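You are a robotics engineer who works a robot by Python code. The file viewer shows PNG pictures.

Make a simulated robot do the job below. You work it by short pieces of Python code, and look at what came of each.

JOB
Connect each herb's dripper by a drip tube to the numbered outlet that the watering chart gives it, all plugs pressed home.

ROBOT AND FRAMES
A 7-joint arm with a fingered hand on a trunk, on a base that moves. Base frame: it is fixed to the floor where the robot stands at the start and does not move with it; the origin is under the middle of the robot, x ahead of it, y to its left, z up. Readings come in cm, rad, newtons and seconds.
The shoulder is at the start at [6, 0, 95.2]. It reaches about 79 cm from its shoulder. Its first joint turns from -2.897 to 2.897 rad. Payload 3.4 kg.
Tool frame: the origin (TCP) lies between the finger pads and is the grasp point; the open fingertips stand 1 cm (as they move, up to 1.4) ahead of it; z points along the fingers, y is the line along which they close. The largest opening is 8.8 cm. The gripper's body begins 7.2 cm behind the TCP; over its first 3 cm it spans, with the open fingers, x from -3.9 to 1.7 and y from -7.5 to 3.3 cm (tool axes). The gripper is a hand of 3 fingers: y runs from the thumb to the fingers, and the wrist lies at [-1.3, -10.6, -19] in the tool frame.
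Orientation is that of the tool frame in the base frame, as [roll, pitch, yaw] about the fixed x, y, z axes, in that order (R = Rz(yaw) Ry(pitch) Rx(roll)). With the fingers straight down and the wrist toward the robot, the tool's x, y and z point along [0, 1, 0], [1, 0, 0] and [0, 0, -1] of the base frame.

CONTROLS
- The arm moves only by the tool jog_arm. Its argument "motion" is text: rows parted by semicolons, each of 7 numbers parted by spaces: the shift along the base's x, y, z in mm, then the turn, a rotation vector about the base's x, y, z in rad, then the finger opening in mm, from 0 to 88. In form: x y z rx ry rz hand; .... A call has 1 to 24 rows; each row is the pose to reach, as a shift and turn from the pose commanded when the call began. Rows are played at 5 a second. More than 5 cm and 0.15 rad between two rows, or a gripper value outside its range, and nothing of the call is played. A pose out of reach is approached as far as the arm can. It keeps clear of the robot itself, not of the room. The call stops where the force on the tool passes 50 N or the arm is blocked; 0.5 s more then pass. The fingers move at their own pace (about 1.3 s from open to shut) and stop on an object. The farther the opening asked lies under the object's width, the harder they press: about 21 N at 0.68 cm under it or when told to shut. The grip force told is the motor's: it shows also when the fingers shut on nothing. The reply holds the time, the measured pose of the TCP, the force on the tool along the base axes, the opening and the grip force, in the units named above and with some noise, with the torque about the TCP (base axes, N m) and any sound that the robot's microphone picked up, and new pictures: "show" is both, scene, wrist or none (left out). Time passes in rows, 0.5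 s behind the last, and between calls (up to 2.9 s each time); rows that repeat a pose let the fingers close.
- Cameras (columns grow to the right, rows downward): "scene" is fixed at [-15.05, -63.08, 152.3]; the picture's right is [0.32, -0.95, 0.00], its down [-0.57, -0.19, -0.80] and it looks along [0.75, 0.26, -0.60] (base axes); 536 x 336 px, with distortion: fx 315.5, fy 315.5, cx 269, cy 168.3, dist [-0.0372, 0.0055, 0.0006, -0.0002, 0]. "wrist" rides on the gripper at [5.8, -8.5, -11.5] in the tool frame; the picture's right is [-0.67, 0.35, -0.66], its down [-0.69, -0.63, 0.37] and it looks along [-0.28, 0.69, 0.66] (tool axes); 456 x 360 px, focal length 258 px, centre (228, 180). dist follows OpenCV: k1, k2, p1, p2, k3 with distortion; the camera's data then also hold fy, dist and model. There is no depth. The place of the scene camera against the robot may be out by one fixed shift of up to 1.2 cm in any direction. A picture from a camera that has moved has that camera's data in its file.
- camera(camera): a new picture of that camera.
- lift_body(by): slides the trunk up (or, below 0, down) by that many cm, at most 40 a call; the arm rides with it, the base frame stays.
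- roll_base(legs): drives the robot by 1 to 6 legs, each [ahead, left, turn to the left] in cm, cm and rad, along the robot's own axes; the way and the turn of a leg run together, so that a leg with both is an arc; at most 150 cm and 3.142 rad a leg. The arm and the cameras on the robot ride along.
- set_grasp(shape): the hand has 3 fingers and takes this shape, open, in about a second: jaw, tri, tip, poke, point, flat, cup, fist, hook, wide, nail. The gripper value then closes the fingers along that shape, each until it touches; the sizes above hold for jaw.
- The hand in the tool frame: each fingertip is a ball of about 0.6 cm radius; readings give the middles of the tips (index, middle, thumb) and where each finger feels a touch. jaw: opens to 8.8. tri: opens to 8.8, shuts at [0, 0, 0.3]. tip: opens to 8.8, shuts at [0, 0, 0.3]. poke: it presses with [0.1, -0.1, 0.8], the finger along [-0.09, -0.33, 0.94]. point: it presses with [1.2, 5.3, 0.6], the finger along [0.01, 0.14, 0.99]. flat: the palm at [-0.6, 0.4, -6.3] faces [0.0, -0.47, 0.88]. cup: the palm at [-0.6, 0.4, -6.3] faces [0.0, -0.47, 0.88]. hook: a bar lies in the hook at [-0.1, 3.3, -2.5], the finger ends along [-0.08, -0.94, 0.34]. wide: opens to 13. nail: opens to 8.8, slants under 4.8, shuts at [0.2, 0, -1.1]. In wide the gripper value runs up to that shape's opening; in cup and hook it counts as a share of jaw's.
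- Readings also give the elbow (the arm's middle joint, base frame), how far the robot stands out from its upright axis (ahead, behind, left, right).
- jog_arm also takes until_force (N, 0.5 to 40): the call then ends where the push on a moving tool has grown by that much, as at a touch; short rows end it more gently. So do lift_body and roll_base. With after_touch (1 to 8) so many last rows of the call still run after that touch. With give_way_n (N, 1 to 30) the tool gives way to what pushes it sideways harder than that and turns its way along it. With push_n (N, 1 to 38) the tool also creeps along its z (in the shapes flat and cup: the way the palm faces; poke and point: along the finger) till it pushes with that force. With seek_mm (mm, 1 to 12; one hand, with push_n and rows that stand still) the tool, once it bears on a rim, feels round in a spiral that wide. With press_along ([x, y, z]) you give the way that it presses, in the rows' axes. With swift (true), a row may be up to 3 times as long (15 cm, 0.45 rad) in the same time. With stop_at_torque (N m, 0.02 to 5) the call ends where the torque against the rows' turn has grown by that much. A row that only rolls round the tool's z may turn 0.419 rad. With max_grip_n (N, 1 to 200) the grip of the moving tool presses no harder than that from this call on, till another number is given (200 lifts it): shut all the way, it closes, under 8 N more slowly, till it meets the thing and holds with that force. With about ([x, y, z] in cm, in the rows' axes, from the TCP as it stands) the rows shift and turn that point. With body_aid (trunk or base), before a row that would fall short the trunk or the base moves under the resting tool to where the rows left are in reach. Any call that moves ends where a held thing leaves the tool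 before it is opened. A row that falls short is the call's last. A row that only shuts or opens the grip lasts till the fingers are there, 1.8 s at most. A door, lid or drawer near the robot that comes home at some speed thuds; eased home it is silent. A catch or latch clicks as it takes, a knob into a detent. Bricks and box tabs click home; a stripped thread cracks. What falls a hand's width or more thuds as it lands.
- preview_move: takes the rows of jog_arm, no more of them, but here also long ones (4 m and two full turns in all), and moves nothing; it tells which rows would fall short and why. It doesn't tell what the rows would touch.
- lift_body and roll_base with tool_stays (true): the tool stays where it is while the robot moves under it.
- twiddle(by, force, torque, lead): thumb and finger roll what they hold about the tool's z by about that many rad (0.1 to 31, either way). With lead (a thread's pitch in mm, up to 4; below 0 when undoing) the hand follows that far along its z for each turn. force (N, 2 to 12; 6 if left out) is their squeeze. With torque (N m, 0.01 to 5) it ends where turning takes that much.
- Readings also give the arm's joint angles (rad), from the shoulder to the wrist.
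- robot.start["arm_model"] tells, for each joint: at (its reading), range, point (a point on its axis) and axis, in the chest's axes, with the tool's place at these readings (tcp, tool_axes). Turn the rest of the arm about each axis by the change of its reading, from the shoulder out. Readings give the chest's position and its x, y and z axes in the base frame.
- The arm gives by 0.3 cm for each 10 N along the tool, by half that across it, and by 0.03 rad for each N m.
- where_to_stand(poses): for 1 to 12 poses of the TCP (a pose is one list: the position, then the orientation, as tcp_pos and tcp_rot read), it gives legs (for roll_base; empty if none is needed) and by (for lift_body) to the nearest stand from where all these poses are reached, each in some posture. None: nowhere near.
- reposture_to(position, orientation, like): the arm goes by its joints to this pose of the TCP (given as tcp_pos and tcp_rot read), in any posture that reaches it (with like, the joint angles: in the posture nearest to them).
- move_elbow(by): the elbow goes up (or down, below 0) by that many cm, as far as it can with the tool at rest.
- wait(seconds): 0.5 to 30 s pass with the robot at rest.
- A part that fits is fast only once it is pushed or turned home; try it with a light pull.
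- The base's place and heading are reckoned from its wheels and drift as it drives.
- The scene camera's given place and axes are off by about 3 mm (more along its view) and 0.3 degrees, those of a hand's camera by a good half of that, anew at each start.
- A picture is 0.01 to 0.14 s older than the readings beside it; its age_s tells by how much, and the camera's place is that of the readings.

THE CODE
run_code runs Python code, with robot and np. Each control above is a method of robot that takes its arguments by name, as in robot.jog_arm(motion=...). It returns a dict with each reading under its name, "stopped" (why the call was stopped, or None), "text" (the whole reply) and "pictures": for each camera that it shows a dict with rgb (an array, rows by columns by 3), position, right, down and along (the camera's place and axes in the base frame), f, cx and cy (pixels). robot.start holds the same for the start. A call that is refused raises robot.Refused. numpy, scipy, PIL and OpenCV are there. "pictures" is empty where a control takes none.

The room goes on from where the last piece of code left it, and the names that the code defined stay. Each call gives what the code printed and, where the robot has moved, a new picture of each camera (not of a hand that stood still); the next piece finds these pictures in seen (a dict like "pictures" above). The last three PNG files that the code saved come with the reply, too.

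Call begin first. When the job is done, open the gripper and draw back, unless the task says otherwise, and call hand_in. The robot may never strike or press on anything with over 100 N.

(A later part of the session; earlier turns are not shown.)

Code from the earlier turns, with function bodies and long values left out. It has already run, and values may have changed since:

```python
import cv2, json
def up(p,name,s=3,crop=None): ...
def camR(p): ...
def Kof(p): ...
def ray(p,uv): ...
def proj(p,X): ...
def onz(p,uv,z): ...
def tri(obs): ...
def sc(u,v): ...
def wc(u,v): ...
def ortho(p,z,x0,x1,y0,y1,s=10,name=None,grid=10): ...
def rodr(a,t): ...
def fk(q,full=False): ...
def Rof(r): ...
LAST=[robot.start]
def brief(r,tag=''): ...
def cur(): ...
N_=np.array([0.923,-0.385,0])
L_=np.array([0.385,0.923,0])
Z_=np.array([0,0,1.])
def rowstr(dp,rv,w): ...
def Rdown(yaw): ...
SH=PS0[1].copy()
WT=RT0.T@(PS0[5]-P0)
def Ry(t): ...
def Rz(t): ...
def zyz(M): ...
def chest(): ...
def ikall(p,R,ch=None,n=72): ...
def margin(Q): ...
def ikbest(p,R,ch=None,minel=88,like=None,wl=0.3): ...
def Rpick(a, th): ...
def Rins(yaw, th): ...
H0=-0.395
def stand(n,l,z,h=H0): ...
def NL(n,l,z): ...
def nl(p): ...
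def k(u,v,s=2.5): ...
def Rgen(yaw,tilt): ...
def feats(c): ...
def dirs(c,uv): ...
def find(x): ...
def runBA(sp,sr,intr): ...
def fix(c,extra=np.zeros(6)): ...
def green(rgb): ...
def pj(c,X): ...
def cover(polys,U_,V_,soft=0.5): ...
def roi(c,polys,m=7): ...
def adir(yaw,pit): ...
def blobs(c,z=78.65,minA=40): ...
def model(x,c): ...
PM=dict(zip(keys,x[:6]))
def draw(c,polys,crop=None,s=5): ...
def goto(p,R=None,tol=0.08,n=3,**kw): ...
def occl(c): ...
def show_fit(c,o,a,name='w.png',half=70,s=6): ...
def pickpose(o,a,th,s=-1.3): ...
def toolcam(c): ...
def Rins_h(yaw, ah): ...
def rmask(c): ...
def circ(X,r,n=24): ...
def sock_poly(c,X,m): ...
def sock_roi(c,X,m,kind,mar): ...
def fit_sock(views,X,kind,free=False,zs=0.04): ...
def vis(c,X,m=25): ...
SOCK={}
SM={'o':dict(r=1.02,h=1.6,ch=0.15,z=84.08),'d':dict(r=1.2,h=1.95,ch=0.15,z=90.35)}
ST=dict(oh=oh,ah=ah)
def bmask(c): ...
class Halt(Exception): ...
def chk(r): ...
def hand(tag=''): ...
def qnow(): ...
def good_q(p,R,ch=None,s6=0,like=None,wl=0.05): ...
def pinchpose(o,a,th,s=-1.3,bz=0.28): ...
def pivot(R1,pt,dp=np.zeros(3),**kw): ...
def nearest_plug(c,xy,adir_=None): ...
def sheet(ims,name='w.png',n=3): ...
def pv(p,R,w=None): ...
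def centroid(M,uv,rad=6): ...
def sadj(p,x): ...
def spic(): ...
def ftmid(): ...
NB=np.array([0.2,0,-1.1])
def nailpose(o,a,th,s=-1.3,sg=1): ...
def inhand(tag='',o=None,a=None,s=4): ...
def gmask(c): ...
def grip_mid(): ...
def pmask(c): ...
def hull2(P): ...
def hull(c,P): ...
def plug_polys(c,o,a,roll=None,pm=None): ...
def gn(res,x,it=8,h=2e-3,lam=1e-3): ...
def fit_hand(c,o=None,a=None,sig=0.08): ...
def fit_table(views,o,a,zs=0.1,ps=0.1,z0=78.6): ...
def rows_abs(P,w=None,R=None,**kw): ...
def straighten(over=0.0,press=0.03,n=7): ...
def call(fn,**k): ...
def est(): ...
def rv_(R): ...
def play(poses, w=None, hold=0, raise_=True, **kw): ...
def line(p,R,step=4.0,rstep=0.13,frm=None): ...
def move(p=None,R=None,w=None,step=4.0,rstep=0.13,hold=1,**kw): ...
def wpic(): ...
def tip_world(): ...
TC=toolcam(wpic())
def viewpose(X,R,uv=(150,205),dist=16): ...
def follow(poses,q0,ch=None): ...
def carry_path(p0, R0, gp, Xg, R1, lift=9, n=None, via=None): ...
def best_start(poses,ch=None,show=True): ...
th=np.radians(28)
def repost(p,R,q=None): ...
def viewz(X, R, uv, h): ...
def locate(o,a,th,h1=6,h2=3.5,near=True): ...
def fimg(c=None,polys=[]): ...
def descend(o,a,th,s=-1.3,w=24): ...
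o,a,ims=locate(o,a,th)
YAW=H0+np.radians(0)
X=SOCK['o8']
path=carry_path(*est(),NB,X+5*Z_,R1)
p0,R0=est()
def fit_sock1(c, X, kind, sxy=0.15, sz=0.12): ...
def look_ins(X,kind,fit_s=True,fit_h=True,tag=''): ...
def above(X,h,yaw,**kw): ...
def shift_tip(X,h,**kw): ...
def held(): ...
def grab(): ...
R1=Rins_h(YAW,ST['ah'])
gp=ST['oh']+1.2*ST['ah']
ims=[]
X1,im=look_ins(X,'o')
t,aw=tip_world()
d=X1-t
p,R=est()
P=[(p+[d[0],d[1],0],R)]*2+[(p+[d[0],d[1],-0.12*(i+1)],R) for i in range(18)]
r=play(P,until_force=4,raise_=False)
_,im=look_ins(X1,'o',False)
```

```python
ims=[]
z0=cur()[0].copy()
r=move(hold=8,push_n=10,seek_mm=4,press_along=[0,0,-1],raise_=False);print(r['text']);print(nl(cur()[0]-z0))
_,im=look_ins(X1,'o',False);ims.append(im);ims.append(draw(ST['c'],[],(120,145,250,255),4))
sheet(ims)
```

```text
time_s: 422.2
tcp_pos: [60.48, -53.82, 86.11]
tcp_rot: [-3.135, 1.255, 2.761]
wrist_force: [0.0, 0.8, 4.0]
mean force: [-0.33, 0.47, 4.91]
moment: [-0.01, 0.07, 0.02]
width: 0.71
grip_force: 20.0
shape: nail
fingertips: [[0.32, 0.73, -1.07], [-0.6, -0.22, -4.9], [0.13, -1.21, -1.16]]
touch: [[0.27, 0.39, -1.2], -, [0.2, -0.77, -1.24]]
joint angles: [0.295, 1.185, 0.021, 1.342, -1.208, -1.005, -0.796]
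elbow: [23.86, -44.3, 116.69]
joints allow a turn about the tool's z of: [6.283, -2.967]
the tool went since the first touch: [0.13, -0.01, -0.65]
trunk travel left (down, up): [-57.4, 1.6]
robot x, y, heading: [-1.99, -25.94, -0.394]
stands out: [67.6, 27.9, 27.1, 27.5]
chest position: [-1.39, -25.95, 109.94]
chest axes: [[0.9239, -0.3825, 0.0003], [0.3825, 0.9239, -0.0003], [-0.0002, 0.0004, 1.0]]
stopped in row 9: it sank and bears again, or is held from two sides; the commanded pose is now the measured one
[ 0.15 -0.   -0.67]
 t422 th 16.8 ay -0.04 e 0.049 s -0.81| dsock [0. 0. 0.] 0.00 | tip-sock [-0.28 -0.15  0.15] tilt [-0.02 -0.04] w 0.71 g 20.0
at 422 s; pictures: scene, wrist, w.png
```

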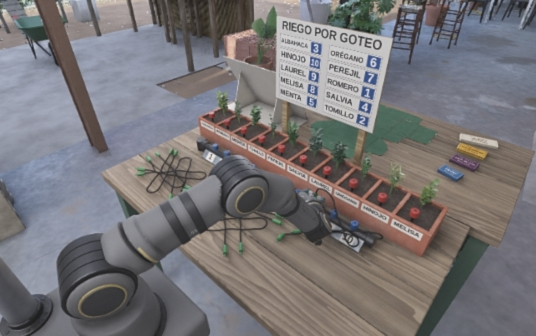

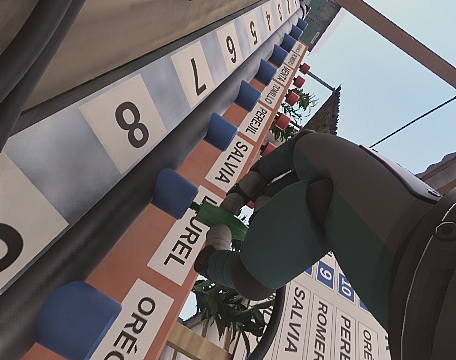

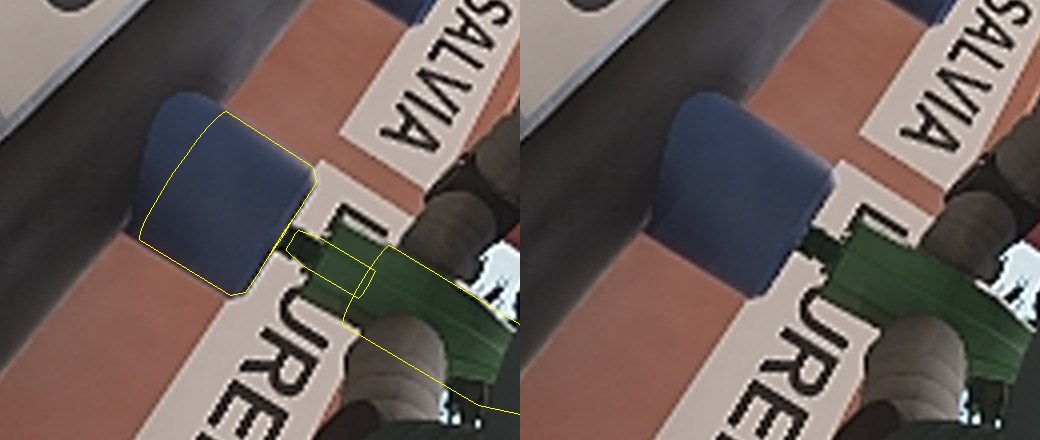

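```python
ims=[]
z0=cur()[0].copy()
r=move(hold=8,push_n=14,press_along=[0,0,-1],raise_=False);print(r['text']);print(nl(cur()[0]-z0))
ims.append(draw(wpic(),[],(120,145,250,255),6))
sheet(ims)
```

```text
time_s: 424.6
tcp_pos: [60.5, -53.91, 85.69]
tcp_rot: [-3.135, 1.256, 2.761]
wrist_force: [-1.1, -0.5, 8.7]
mean force: [-0.31, -0.53, 10.18]
moment: [-0.02, 0.08, 0.0]
width: 0.72
grip_force: 20.2
shape: nail
fingertips: [[0.32, 0.73, -1.07], [-0.6, -0.22, -4.9], [0.17, -1.22, -1.2]]
touch: [[0.26, 0.43, -1.11], -, [0.23, -0.73, -1.16]]
joint angles: [0.293, 1.204, 0.021, 1.326, -1.204, -1.007, -0.803]
elbow: [24.01, -44.28, 116.15]
joints allow a turn about the tool's z of: [6.283, -2.967]
trunk travel left (down, up): [-57.4, 1.6]
robot x, y, heading: [-1.99, -25.94, -0.394]
stands out: [67.7, 27.9, 27.1, 27.5]
chest position: [-1.43, -25.94, 109.95]
chest axes: [[0.9239, -0.3826, 0.0007], [0.3826, 0.9239, -0.0002], [-0.0006, 0.0005, 1.0]]
heard: snap
[ 0.05 -0.08 -0.42]
at 425 s; pictures: scene, wrist, w.png
```

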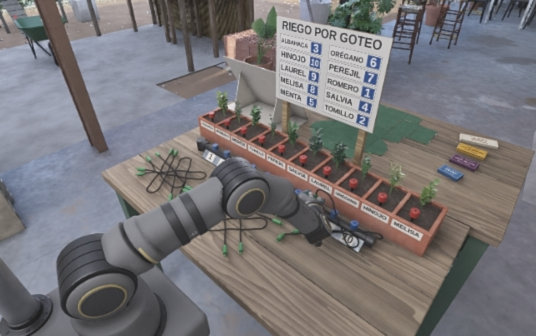

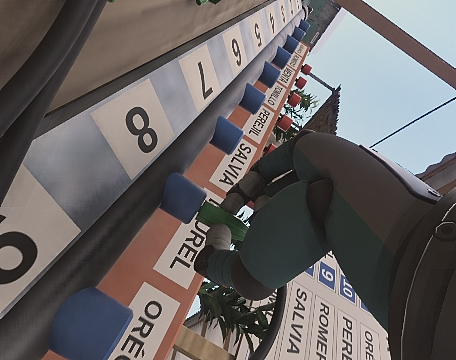

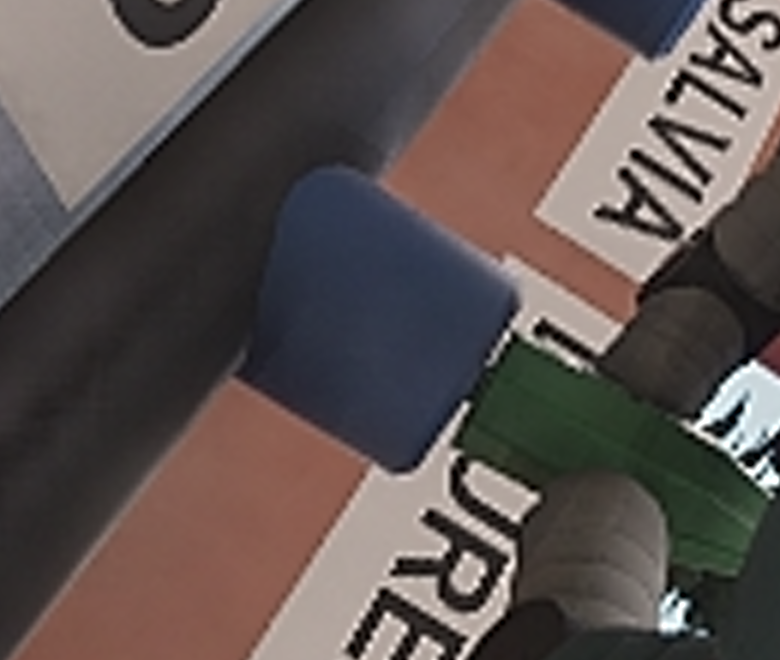

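```python
ims=[]
z0=cur()[0].copy()
r=move(hold=6,push_n=15,press_along=[0,0,-1],raise_=False);print(r.get('mean force'),r.get('heard'),nl(cur()[0]-z0))
ims.append(draw(wpic(),[],(150,160,250,250),5))
r=move(hold=6,push_n=2,press_along=[0,0,1],raise_=False);print(r.get('mean force'),r.get('heard'),nl(cur()[0]-z0),r['stopped'])
ims.append(draw(wpic(),[],(150,160,250,250),5))
r=move(w=26,hold=3);hand('open')
ims.append(draw(wpic(),[],(150,160,250,250),5))
p,R=est();h=np.array([np.cos(YAW),np.sin(YAW),0])
r=move(p-3.5*h+1.0*Z_,step=1.2);r=move(p-9*h+8*Z_,step=3)
sheet(ims);up(wpic(),'w2.png',2.5)
```

```text
[-0.28, -1.1, 12.65] None [ 0.02  0.1  -0.15]
[-0.26, -1.57, -1.11] None [0.13 0.01 0.31] None
open z 86.05 w 2.74 g 0.1 tips [[0.13, 1.87, -1.15], [-0.69, -0.32, -4.09], [0.08, -2.03, -1.21]] touch None mF [-0.41, -0.49, -0.82]
at 433 s; pictures: scene, wrist, w.png, w2.png
```

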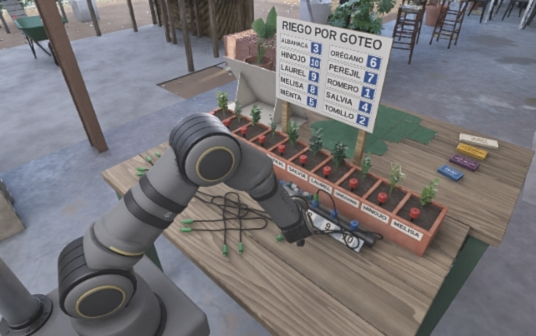

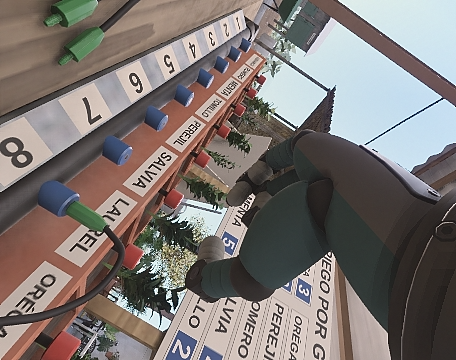

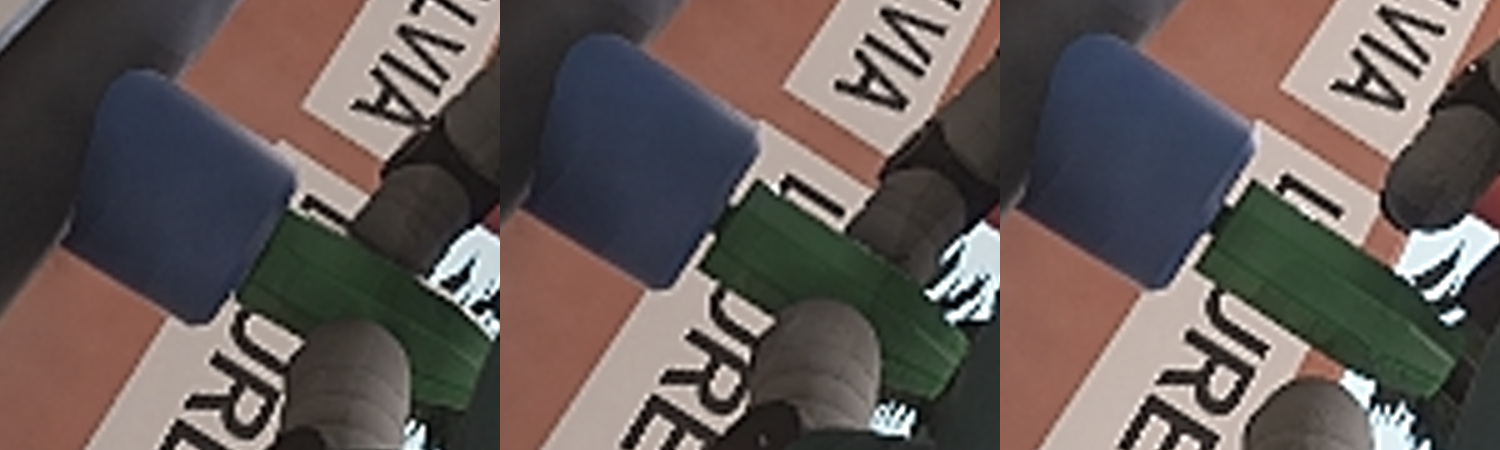

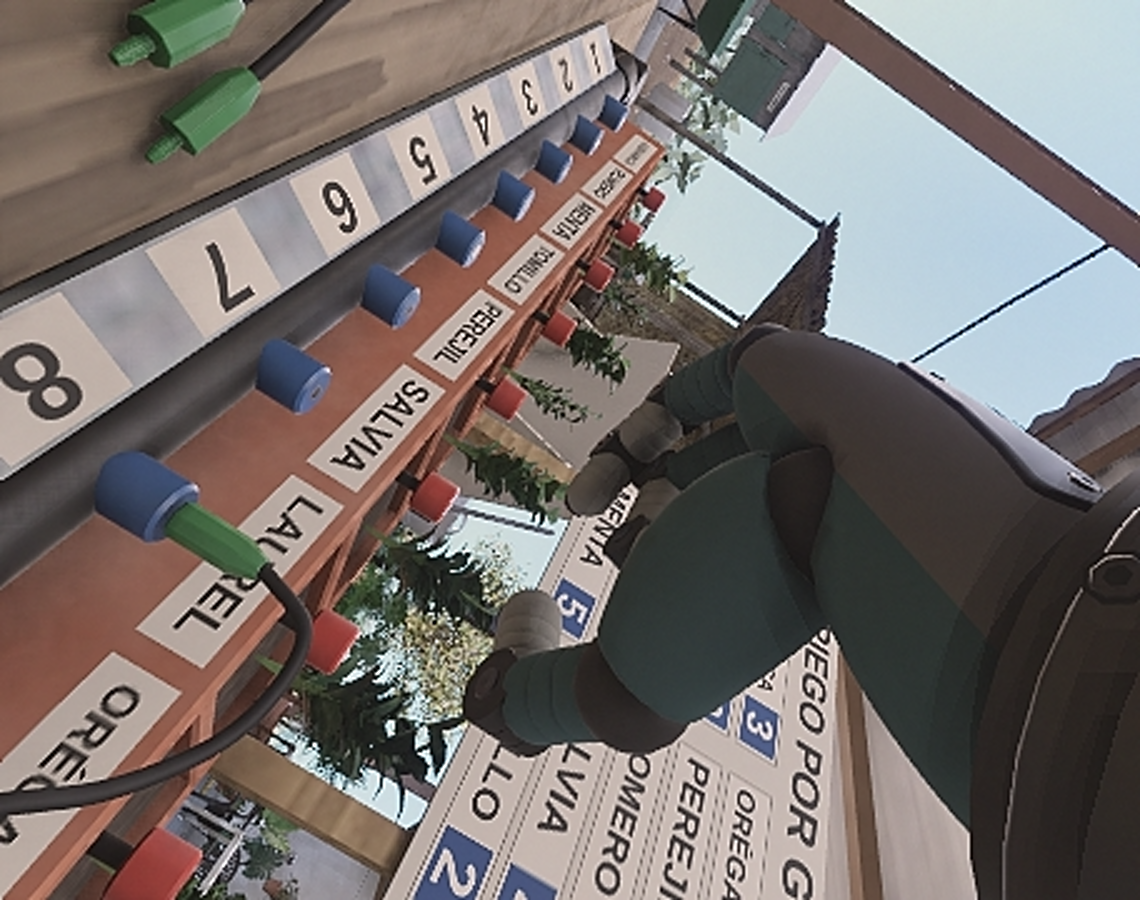

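```python
ims=[]
r=move(p-3.5*h+1.0*Z_,R,step=3);r=move(p,R,step=1.0,until_force=4)
ims.append(draw(wpic(),[],(150,160,250,250),4))
r=move(w=0,hold=6);hand('shut');z0=cur()[0].copy()
r=move(hold=10,push_n=15,press_along=[0,0,-1],raise_=False);print(r.get('mean force'),r.get('heard'),nl(cur()[0]-z0))
ims.append(draw(wpic(),[],(150,160,250,250),4))
r=move(w=26,hold=3,raise_=False);hand('open');print(r['text'][-200:])
ims.append(draw(wpic(),[],(150,160,250,250),4))
r=call('wait',seconds=5)
ims.append(draw(wpic(),[],(150,160,250,250),4))
sheet(ims,n=4)
```

```text
shut z 86.05 w 0.57 g 19.7 tips [[0.29, 0.63, -1.13], [-0.76, -0.15, -4.91], [0.21, -1.24, -1.24]] touch [[0.3, 0.36, -1.09], None, [0.19, -0.77, -1.19]] mF [-0.15, 0.09, 0.19]
[0.49, 0.31, 12.11] None [-0.04  0.14 -0.19]
open z 85.94 w 2.62 g 0.0 tips [[0.1, 1.91, -0.99], [-0.79, -0.32, -4.04], [0.11, -2.01, -1.17]] touch None mF [-0.44, -0.08, 0.57]
heading: [-1.99, -25.94, -0.394]
stands out: [68.0, 27.9, 27.1, 27.5]
chest position: [-1.46, -26.01, 110.17]
chest axes: [[0.9239, -0.3826, -0.0001], [0.3826, 0.9239, -0.0003], [0.0002, 0.0002, 1.0]]
at 449 s; pictures: scene, wrist, w.png
```

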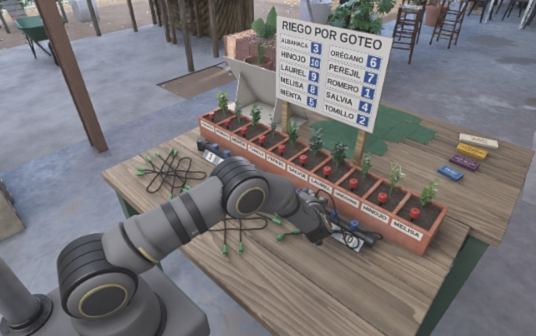

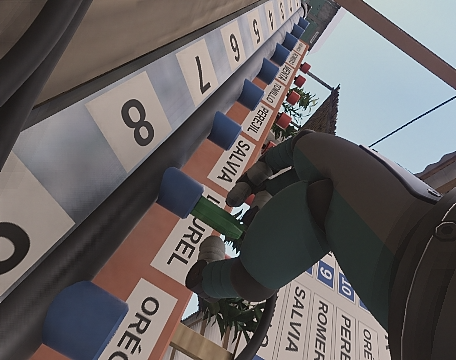

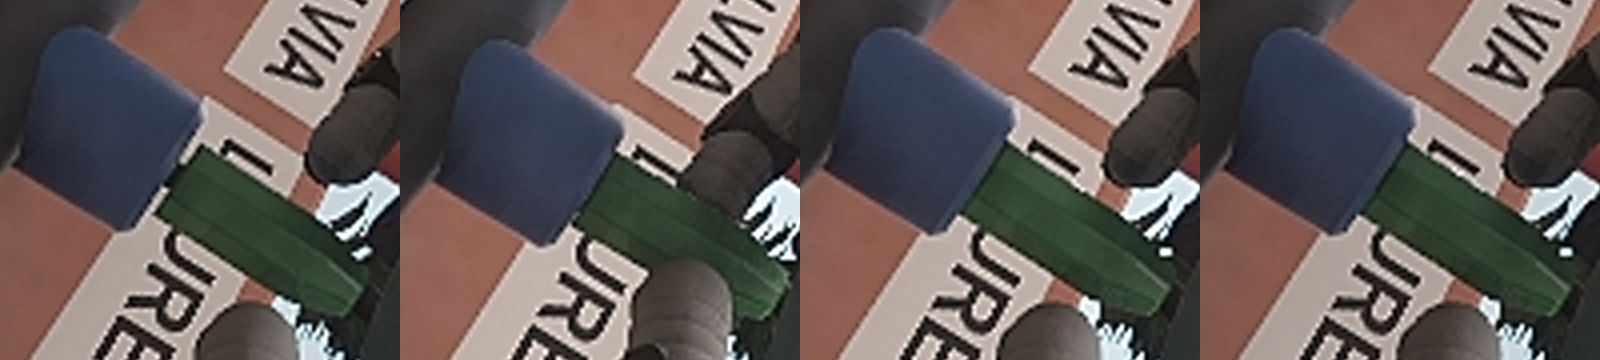

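```python
def retreat(yaw,back=9,up_=9):
    p,R=est();h=np.array([np.cos(yaw),np.sin(yaw),0])
    play(line(p-3.5*h+1.0*Z_,R,1.2)+line(p-back*h+up_*Z_,R,3,frm=(p-3.5*h+1.0*Z_,R)))
retreat(YAW)
r=move(NL(60,-32,100),Rgen(35,5));print(r['joint angles'])
c=wpic();up(c,'w.png',2.5)
up(spic(),'s.png',4,(160,140,440,320))
for b in blobs(c): print(nl(b['c']),nl(b['a']),b['A'])
```

```text
[0.182, 0.428, -0.269, 1.728, -2.215, -0.927, 1.595]
[ 67.5  -18.87  78.65] [ 0.38 -0.93 -0.  ] 221
[ 64.81 -19.7   78.65] [ 0.19 -0.98 -0.  ] 239
[ 60.56 -24.45  78.65] [-1.   -0.07  0.  ] 302
[ 65.81 -27.06  78.65] [-0.74  0.67  0.  ] 237
at 454 s; pictures: scene, wrist, w.png, s.png
```

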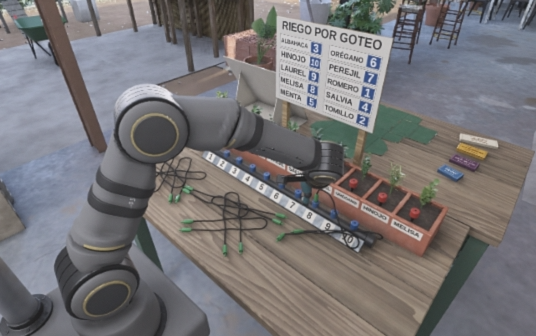

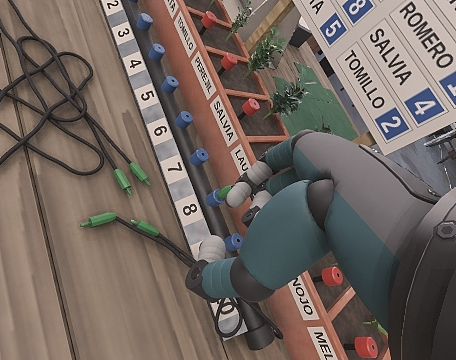

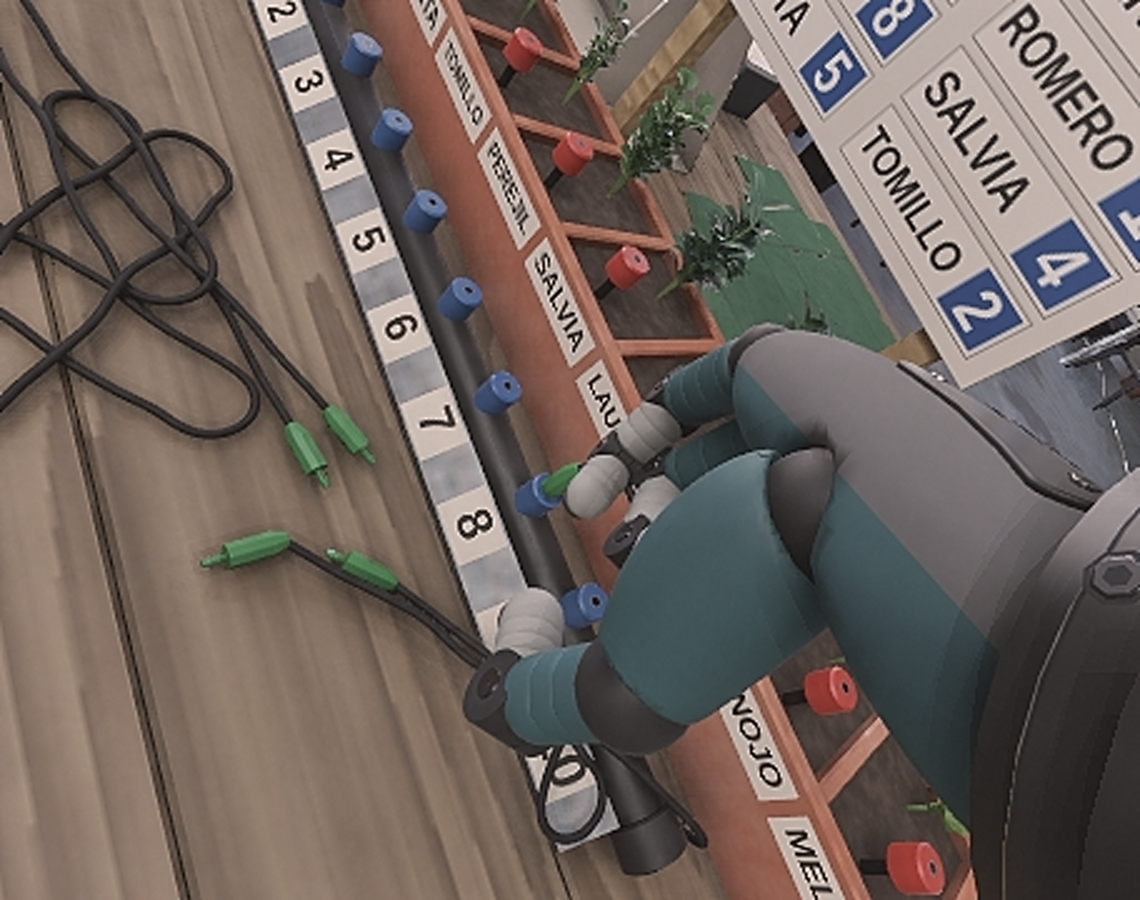

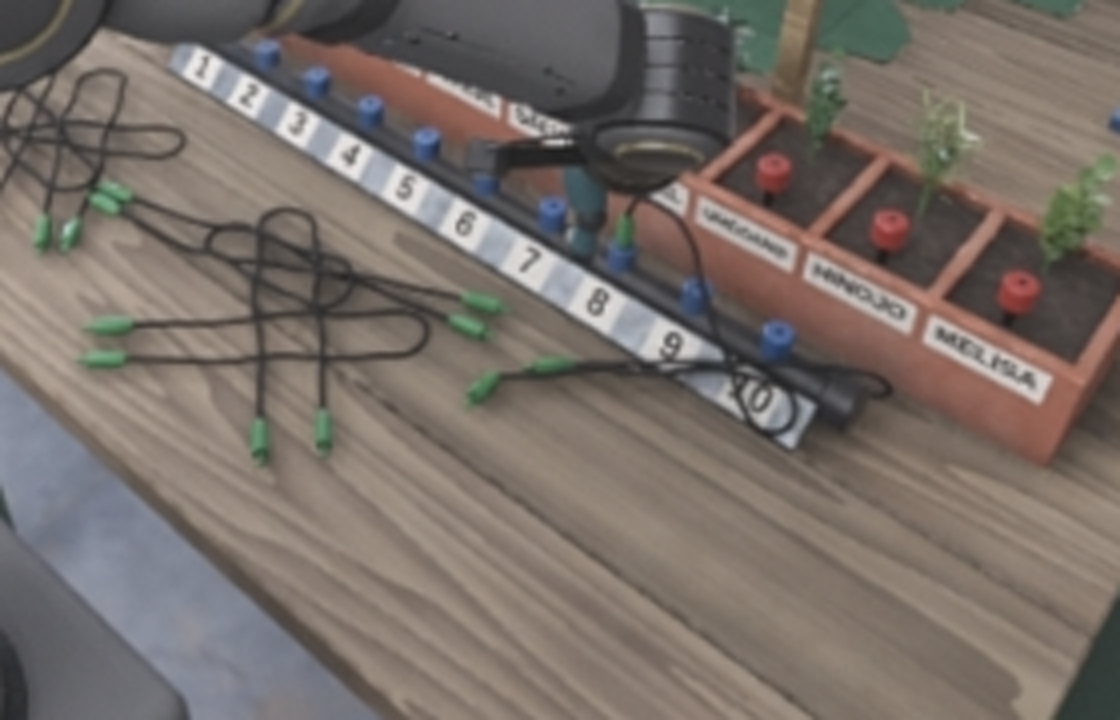

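```python
def base_nl():
    x,y,h=LAST[0]['robot x, y, heading'];return np.array([x*N_[0]+y*N_[1],x*L_[0]+y*L_[1]]),h
def drive(n,l,**kw):
    b,h=base_nl();d=NL(n-b[0],l-b[1],0);d=Rz(-h)@d
    r=call('roll_base',legs=[[float(d[0]),float(d[1]),float(H0-h) if abs(H0-h)>0.01 else 0.]],**kw)
    print('base',base_nl(),r['stopped'])
    if r['stopped']: raise Halt(r['stopped'])
    return r
r=move(NL(58,-30,104))
drive(12,-46)
VV=[]
for (n,l,z,yaw,tilt) in [(76,-58,100,20,-15),(80,-46,101,50,-35),(72,-50,94,35,-20)]:
    r=move(NL(n,l,z),Rgen(yaw,tilt));VV.append(wpic());print(r['joint angles'])
for i in range(3): up(VV[i],'w%d.png'%i,2.2)
```

```text
base (array([ 12.87, -46.1 ]), -0.391) None
[-0.003, 0.672, -0.393, 1.372, -2.356, -0.571, 1.927]
[0.0, 0.625, -0.068, 1.445, -2.337, -0.319, 1.354]
[0.173, 0.553, 0.026, 1.747, -2.189, -0.253, 1.401]
at 462 s; pictures: scene, wrist, w0.png, w1.png, w2.png
```

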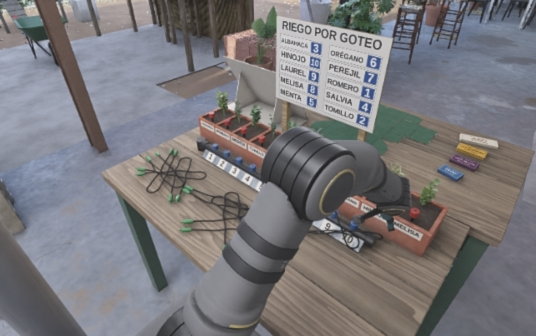

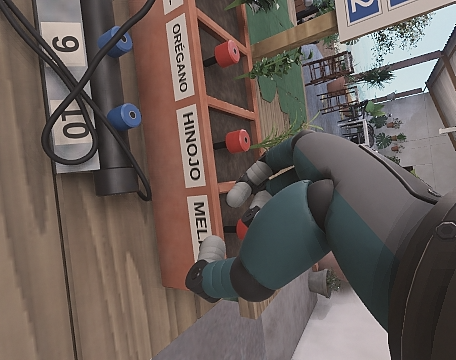

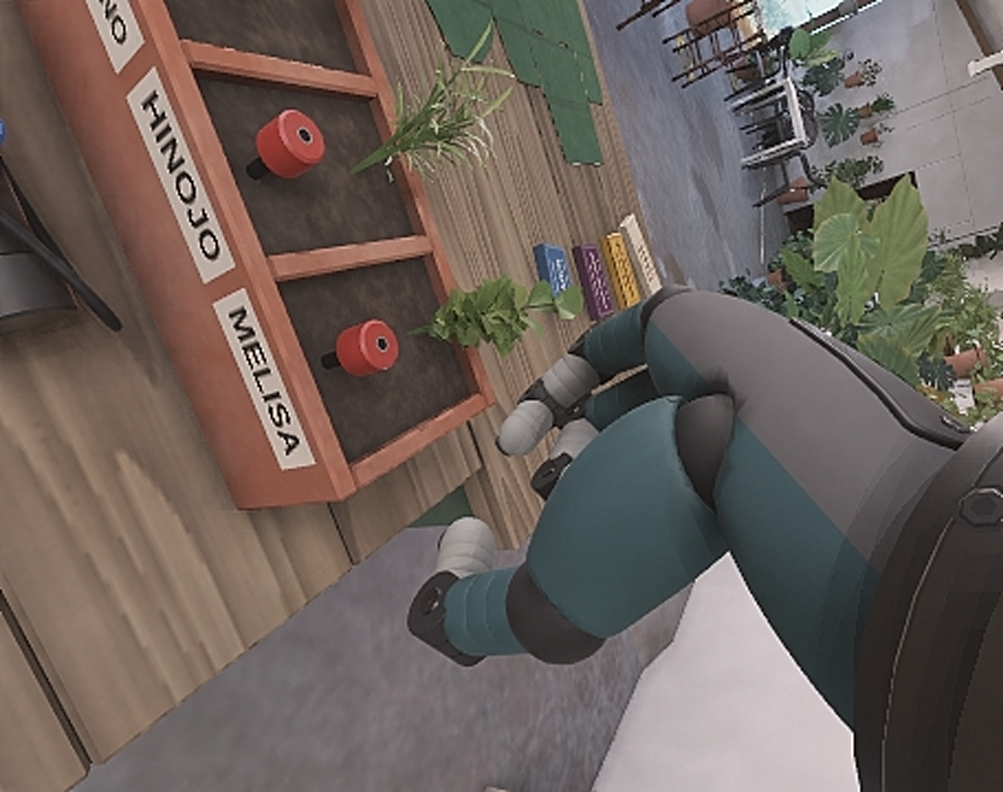

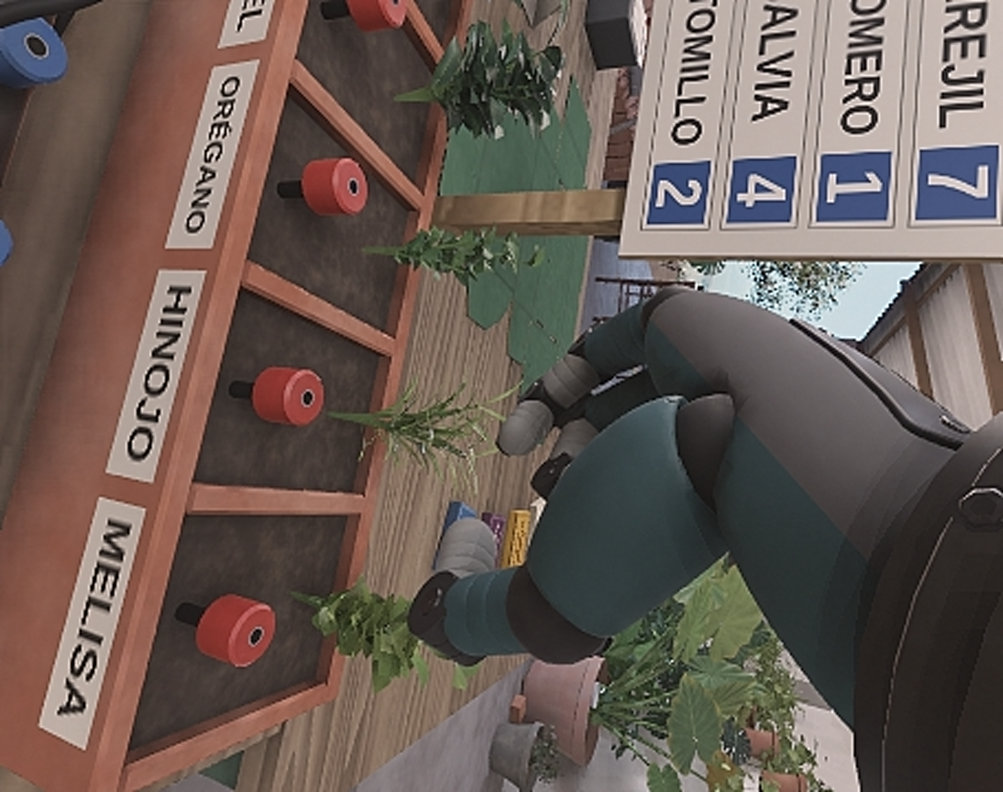

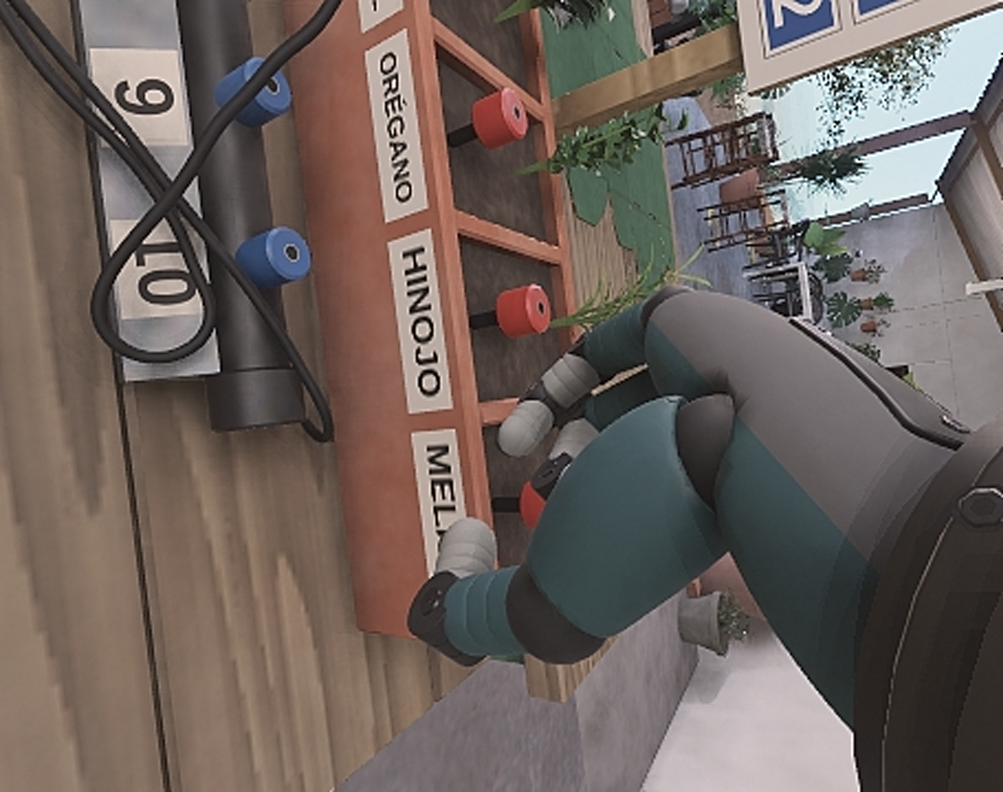

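```python
HM=np.full((360,456),255,np.uint8)
cv2.fillPoly(HM,[np.array([[183,275],[195,250],[203,232],[224,232],[224,192],[250,158],[295,126],[340,128],[456,185],[456,360],[375,360],[320,255],[270,303],[215,305],[185,295]])],0)
HMe=cv2.erode(HM,np.ones((25,25)))
def vis(c,X,m=22):
    u=pj(c,X)[0];return m<u[0]<456-m and m<u[1]<360-m and (X-c['position'])@c['along']>5 and HMe[int(u[1]),int(u[0])]>0
def fit_sockN(views,X,kind,sxy=1.0,sz=0.06):
    m0=dict(SM[kind]);MK=[(bmask if kind=='o' else rmask)(c) for c in views];X=np.array([X[0],X[1],m0['z']]);x=np.r_[X,m0['r']]
    mm=lambda x:dict(m0,r=x[3])
    for soft,mar in ((4,22),(2.0,10),(0.6,4)):
        ROI=[sock_roi(c,x[:3],mm(x),kind,mar) for c in views]
        def res(x):
            e=np.concatenate([cover(sock_poly(c,x[:3],mm(x)),u,v,soft)-g[v,u] for c,(u,v),g in zip(views,ROI,MK)]);e=e/np.sqrt(1+(e/0.7)**2)
            return np.r_[e,(x[:3]-X)/[sxy,sxy,sz]*3,(x[3]-m0['r'])/(0.05 if soft<1 else 0.005)*3]
        x,cst=gn(res,x)
    return x[:3],cst/max(1,sum(g[v,u].sum() for (u,v),g in zip(ROI,MK))),x[3]
SM['o']['z']=84.1
MAP={}
for i in range(1,11):
    MAP['o%d'%i]=NL(75.63+(8-i)*0.118,-26.66+(8-i)*7.01,84.1);MAP['d%d'%i]=NL(85.3+(7-i)*0.167,-24.0+(7-i)*9.88,90.35)
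def survey(views,names=None,dmax=36,off=np.zeros(3),show=True):
    out={}
    for n_ in names or MAP:
        X=MAP[n_]+off;vs=[c for c in views if vis(c,X) and np.linalg.norm(c['position']-X)<dmax]
        if not vs: continue
        x,e,r_=fit_sockN(vs,X,n_[0]);out[n_]=(x,e,len(vs))
        if show: print(n_,len(vs),nl(x),'d',nl(x-MAP[n_]),'e %.3f r %.2f'%(e,r_))
    return out
S=survey(VV)
print(nl(tri([(VV[0],k(118,327,2.2)),(VV[2],k(326,438,2.2))])[0]))
print('holes',[nl(tri([(VV[0],k(*a_,2.2)),(VV[1],k(*b_,2.2))])[0]) for a_,b_ in [((304,135),(307,398)),((382,344),(256,635))]])
```

```text
d8 2 [ 85.15 -33.48  90.35] d [ 0.01  0.4  -0.  ] e 0.021 r 1.20
o9 1 [ 75.53 -33.38  84.1 ] d [0.01 0.3  0.  ] e 0.083 r 1.07
d9 2 [ 85.   -43.39  90.34] d [ 0.03  0.38 -0.01] e 0.019 r 1.20
o10 1 [ 75.48 -40.35  84.1 ] d [0.08 0.33 0.  ] e 0.044 r 1.06
d10 2 [ 84.91 -53.22  90.34] d [ 0.09  0.43 -0.01] e 0.023 r 1.20
[ 78.6  -48.47  80.92]
holes [array([ 85.2 , -43.36,  90.15]), array([ 85.34, -53.38,  89.91])]
at 462 s; pictures: none, as the robot has not moved
```

```python
def azv(az): return Rz(H0+np.radians(az))@np.array([1.,0,0])
def plan(o,a,X,hd,th=np.radians(28),ch=None):
    p0,R0=nailpose(o,a,th);R1=Rins(H0+np.radians(hd),np.radians(24))
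    path=[(p0+4*Z_,R0),(p0,R0)]+carry_path(p0,R0,NB,X+5*Z_,R1)+[(X+1.2*Z_-R1@NB,R1)]
    return best_start(path,ch)
o=NL(59.4,-24.2,78.6);a=azv(184);X=S['d10'][0]
for hd in (-40,-25,-10,0): print(hd,plan(o,a,X,hd))
print(qnow())
```

```text
-40 (np.float64(0.37814298377178496), array([-0.11,  1.36,  0.23,  0.83,  0.5 ,  1.35, -1.47]), (np.float64(0.56), np.float64(0.3), array([ 0.6 ,  1.18,  0.72,  1.37, -0.  , -0.46, -2.01])))
-25 (np.float64(0.3589036044357389), array([ 0.03,  1.42,  0.57,  0.83,  0.14,  1.31, -1.35]), (np.float64(0.51), np.float64(0.29), array([ 0.85,  1.41,  1.06,  1.31, -0.51, -0.15, -2.02])))
-10 (np.float64(0.38260584571201695), array([-0.27,  1.35, -0.12,  0.83, -2.3 , -1.43,  1.57]), (np.float64(0.51), np.float64(0.34), array([ 0.33,  1.15,  0.03,  1.13, -1.35, -0.77, -0.41])))
0 (np.float64(0.38260584571201695), array([-0.27,  1.35, -0.12,  0.83, -2.3 , -1.43,  1.57]), (np.float64(0.51), np.float64(0.26), array([ 0.34,  1.26, -0.02,  0.9 , -1.55, -0.96, -0.24])))
[ 0.17  0.55  0.03  1.75 -2.19 -0.25  1.4 ]
at 462 s; pictures: none, as the robot has not moved
```

```python
th=np.radians(28)
r=move(NL(68,-40,104));r=move(nailpose(o,a,th)[0]+[0,0,19],Rpick(a,th));print(r['joint angles'])
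o,a,ims=locate(o,a,th,h1=8,h2=5)
r=descend(o,a,th);ims.append(fimg());sheet(ims);print(r['joint angles'])
def preview(poses):
    p0,R0=est();poses=poses if len(poses)<=24 else poses[::2]
    t=robot.preview_move(motion=';'.join(rowstr(p-p0,rv_(R@R0.T),24) for p,R in poses))['text'];return t.split('\nfingertips')[0]
YAW=H0+np.radians(-5)
print(preview(carry_path(*est(),NB,X+5*Z_,Rins(YAW,th))))
```

```text
[-0.26, 1.002, -0.08, 0.963, -2.37, -1.58, 1.717]
Traceback (most recent call last):
  File "code70", line 4, in <module>
    o,a,ims=locate(o,a,th,h1=8,h2=5)
            ~~~~~~^^^^^^^^^^^^^^^^^^
  File "code59", line 7, in locate
    R=Rpick(a,th);move(viewz(o-1.2*a,R,(160,165),h1),R,w=24);c1=wpic()
                  ~~~~^^^^^^^^^^^^^^^^^^^^^^^^^^^^^^^^^^^^^^
  File "code57", line 37, in move
    return play(line(p,R,step,rstep),w,hold,**kw)
  File "code57", line 28, in play
    if bad: raise Halt([l for l in r['text'].split('\n') if 'out of reach' in l])
            ^^^^^^^^^^^^^^^^^^^^^^^^^^^^^^^^^^^^^^^^^^^^^^^^^^^^^^^^^^^^^^^^^^^^^
Halt: ['out of reach, approached as far as the arm can: row 3 (row 3: the arm is stretched; short by 1.8 cm and 0.0 rad)']
at 467 s; pictures: scene, wrist
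```

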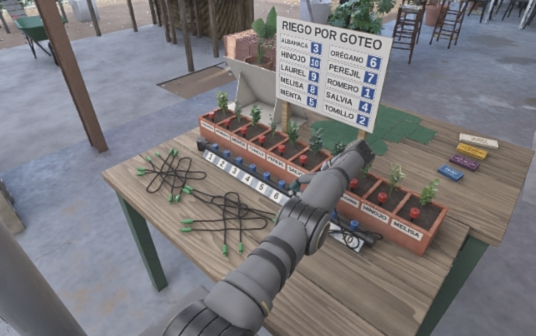

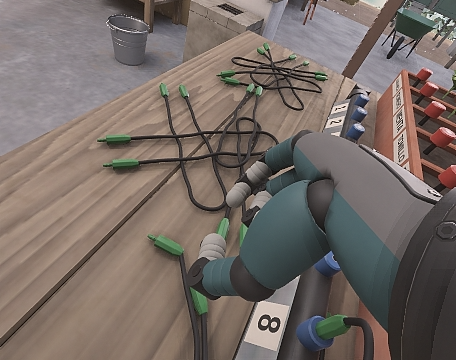

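```python
def wdist(p,R):
    cp,cR=chest();return np.linalg.norm(cR.T@(p+R@WT-cp)-SH)
def pickview(X,a,th,cands,h):
    for t_ in (th,th*0.4,0):
        for uv in cands:
            R=Rpick(a,t_);p=viewz(X,R,uv,h)
            if 25.5<wdist(p,R)<55.8: return p,R
    raise Halt('no view')
def locate(o,a,th,h1=6,h2=3.5,near=True,z0=78.6):
    move(*pickview(o-1.2*a,a,th,[(165,165),(190,150),(150,200)],h1),w=24);c1=wpic()
    o,a,e=nearest_plug(c1,o-1.2*a,a) if near else fit_table([c1],o,a,z0=z0)
    move(*pickview(o-1.2*a,a,th,[(140,250),(135,285),(150,325)],h2));c2=wpic()
    o,a,e=fit_table([c1,c2],o,a,zs=0.25,ps=0.2,z0=z0);print('plug',nl(o),'az %.0f pitch %.2f e %.3f'%(np.degrees(np.arctan2(a@L_,a@N_)),a[2],e))
    return o,a,[show_fit(c1,o,a,None,55,4),show_fit(c2,o,a,None,55,4)]
def preview(poses):
    p0,R0=est();poses=poses if len(poses)<=24 else poses[::-2][::-1]
    t=robot.preview_move(motion=';'.join(rowstr(p-p0,rv_(R@R0.T),24) for p,R in poses))['text'];return t.split('\nfingertips')[0]
o,a,ims=locate(o,a,th,h1=8,h2=5)
r=descend(o,a,th);ims.append(fimg());sheet(ims);print(r['joint angles'])
YAW=H0+np.radians(-5)
print(preview(carry_path(*est(),NB,X+5*Z_,Rins(YAW,th))))
```

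```text
plug [ 59.55 -24.57  78.46] az -177 pitch -0.02 e 0.021
down: tips z 78.68 touch [[-0.11, 1.42, -0.51], None, None] F [-0.2, -0.7, 1.1] True
[-0.195, 1.438, 0.017, 0.757, -2.431, -1.374, 1.597]
every row is in reach
at 474 s; pictures: scene, wrist, w.png
```

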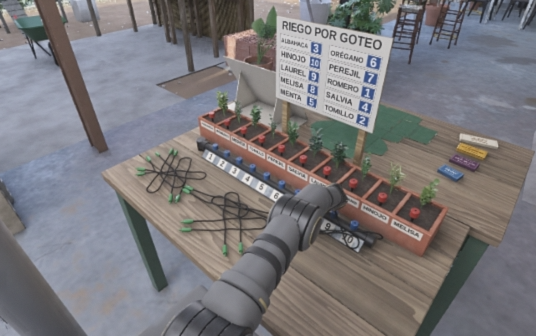

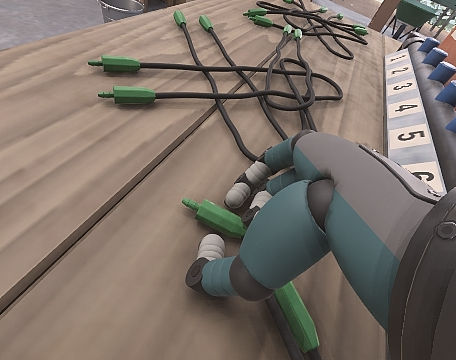

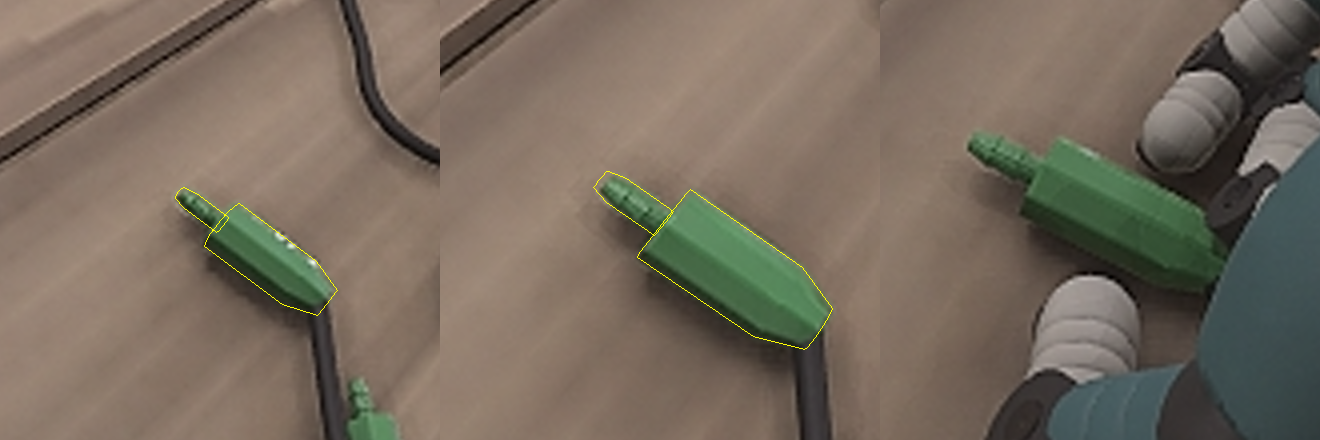

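```python
ims=[grab()]
R1=Rins_h(YAW,ST['ah']);gp=ST['oh']+1.2*ST['ah']
r=play(carry_path(*est(),gp,X+2.5*Z_,R1,lift=8,via=NL(-3,-6,0)),hold=1)
X1,im=look_ins(X,'d');ims.append(im)
sheet(ims);up(ST['c'],'w2.png',2.5)
```

```text
shut z 77.71 w 0.72 g 3.0 tips [[0.33, 0.81, -0.99], [-0.73, -0.32, -4.44], [0.31, -1.43, -1.22]] touch [[0.22, 0.39, -1.0], None, [0.12, -0.92, -0.94]] mF [0.12, -0.11, 1.24]
lift th 32.5 ay -0.02 e 0.014 off -0.03 s -1.23 w 0.63 g 9.2 tip px [179.02 203.62]
 t481 th 15.7 ay -0.07 e 0.077 s -1.99| dsock [-0.03  0.02 -0.06] 0.02 | tip-sock [-0.85 -0.3   1.95] tilt [-0.3  -0.03] w 0.55 g 8.7
at 482 s; pictures: scene, wrist, w.png, w2.png
```

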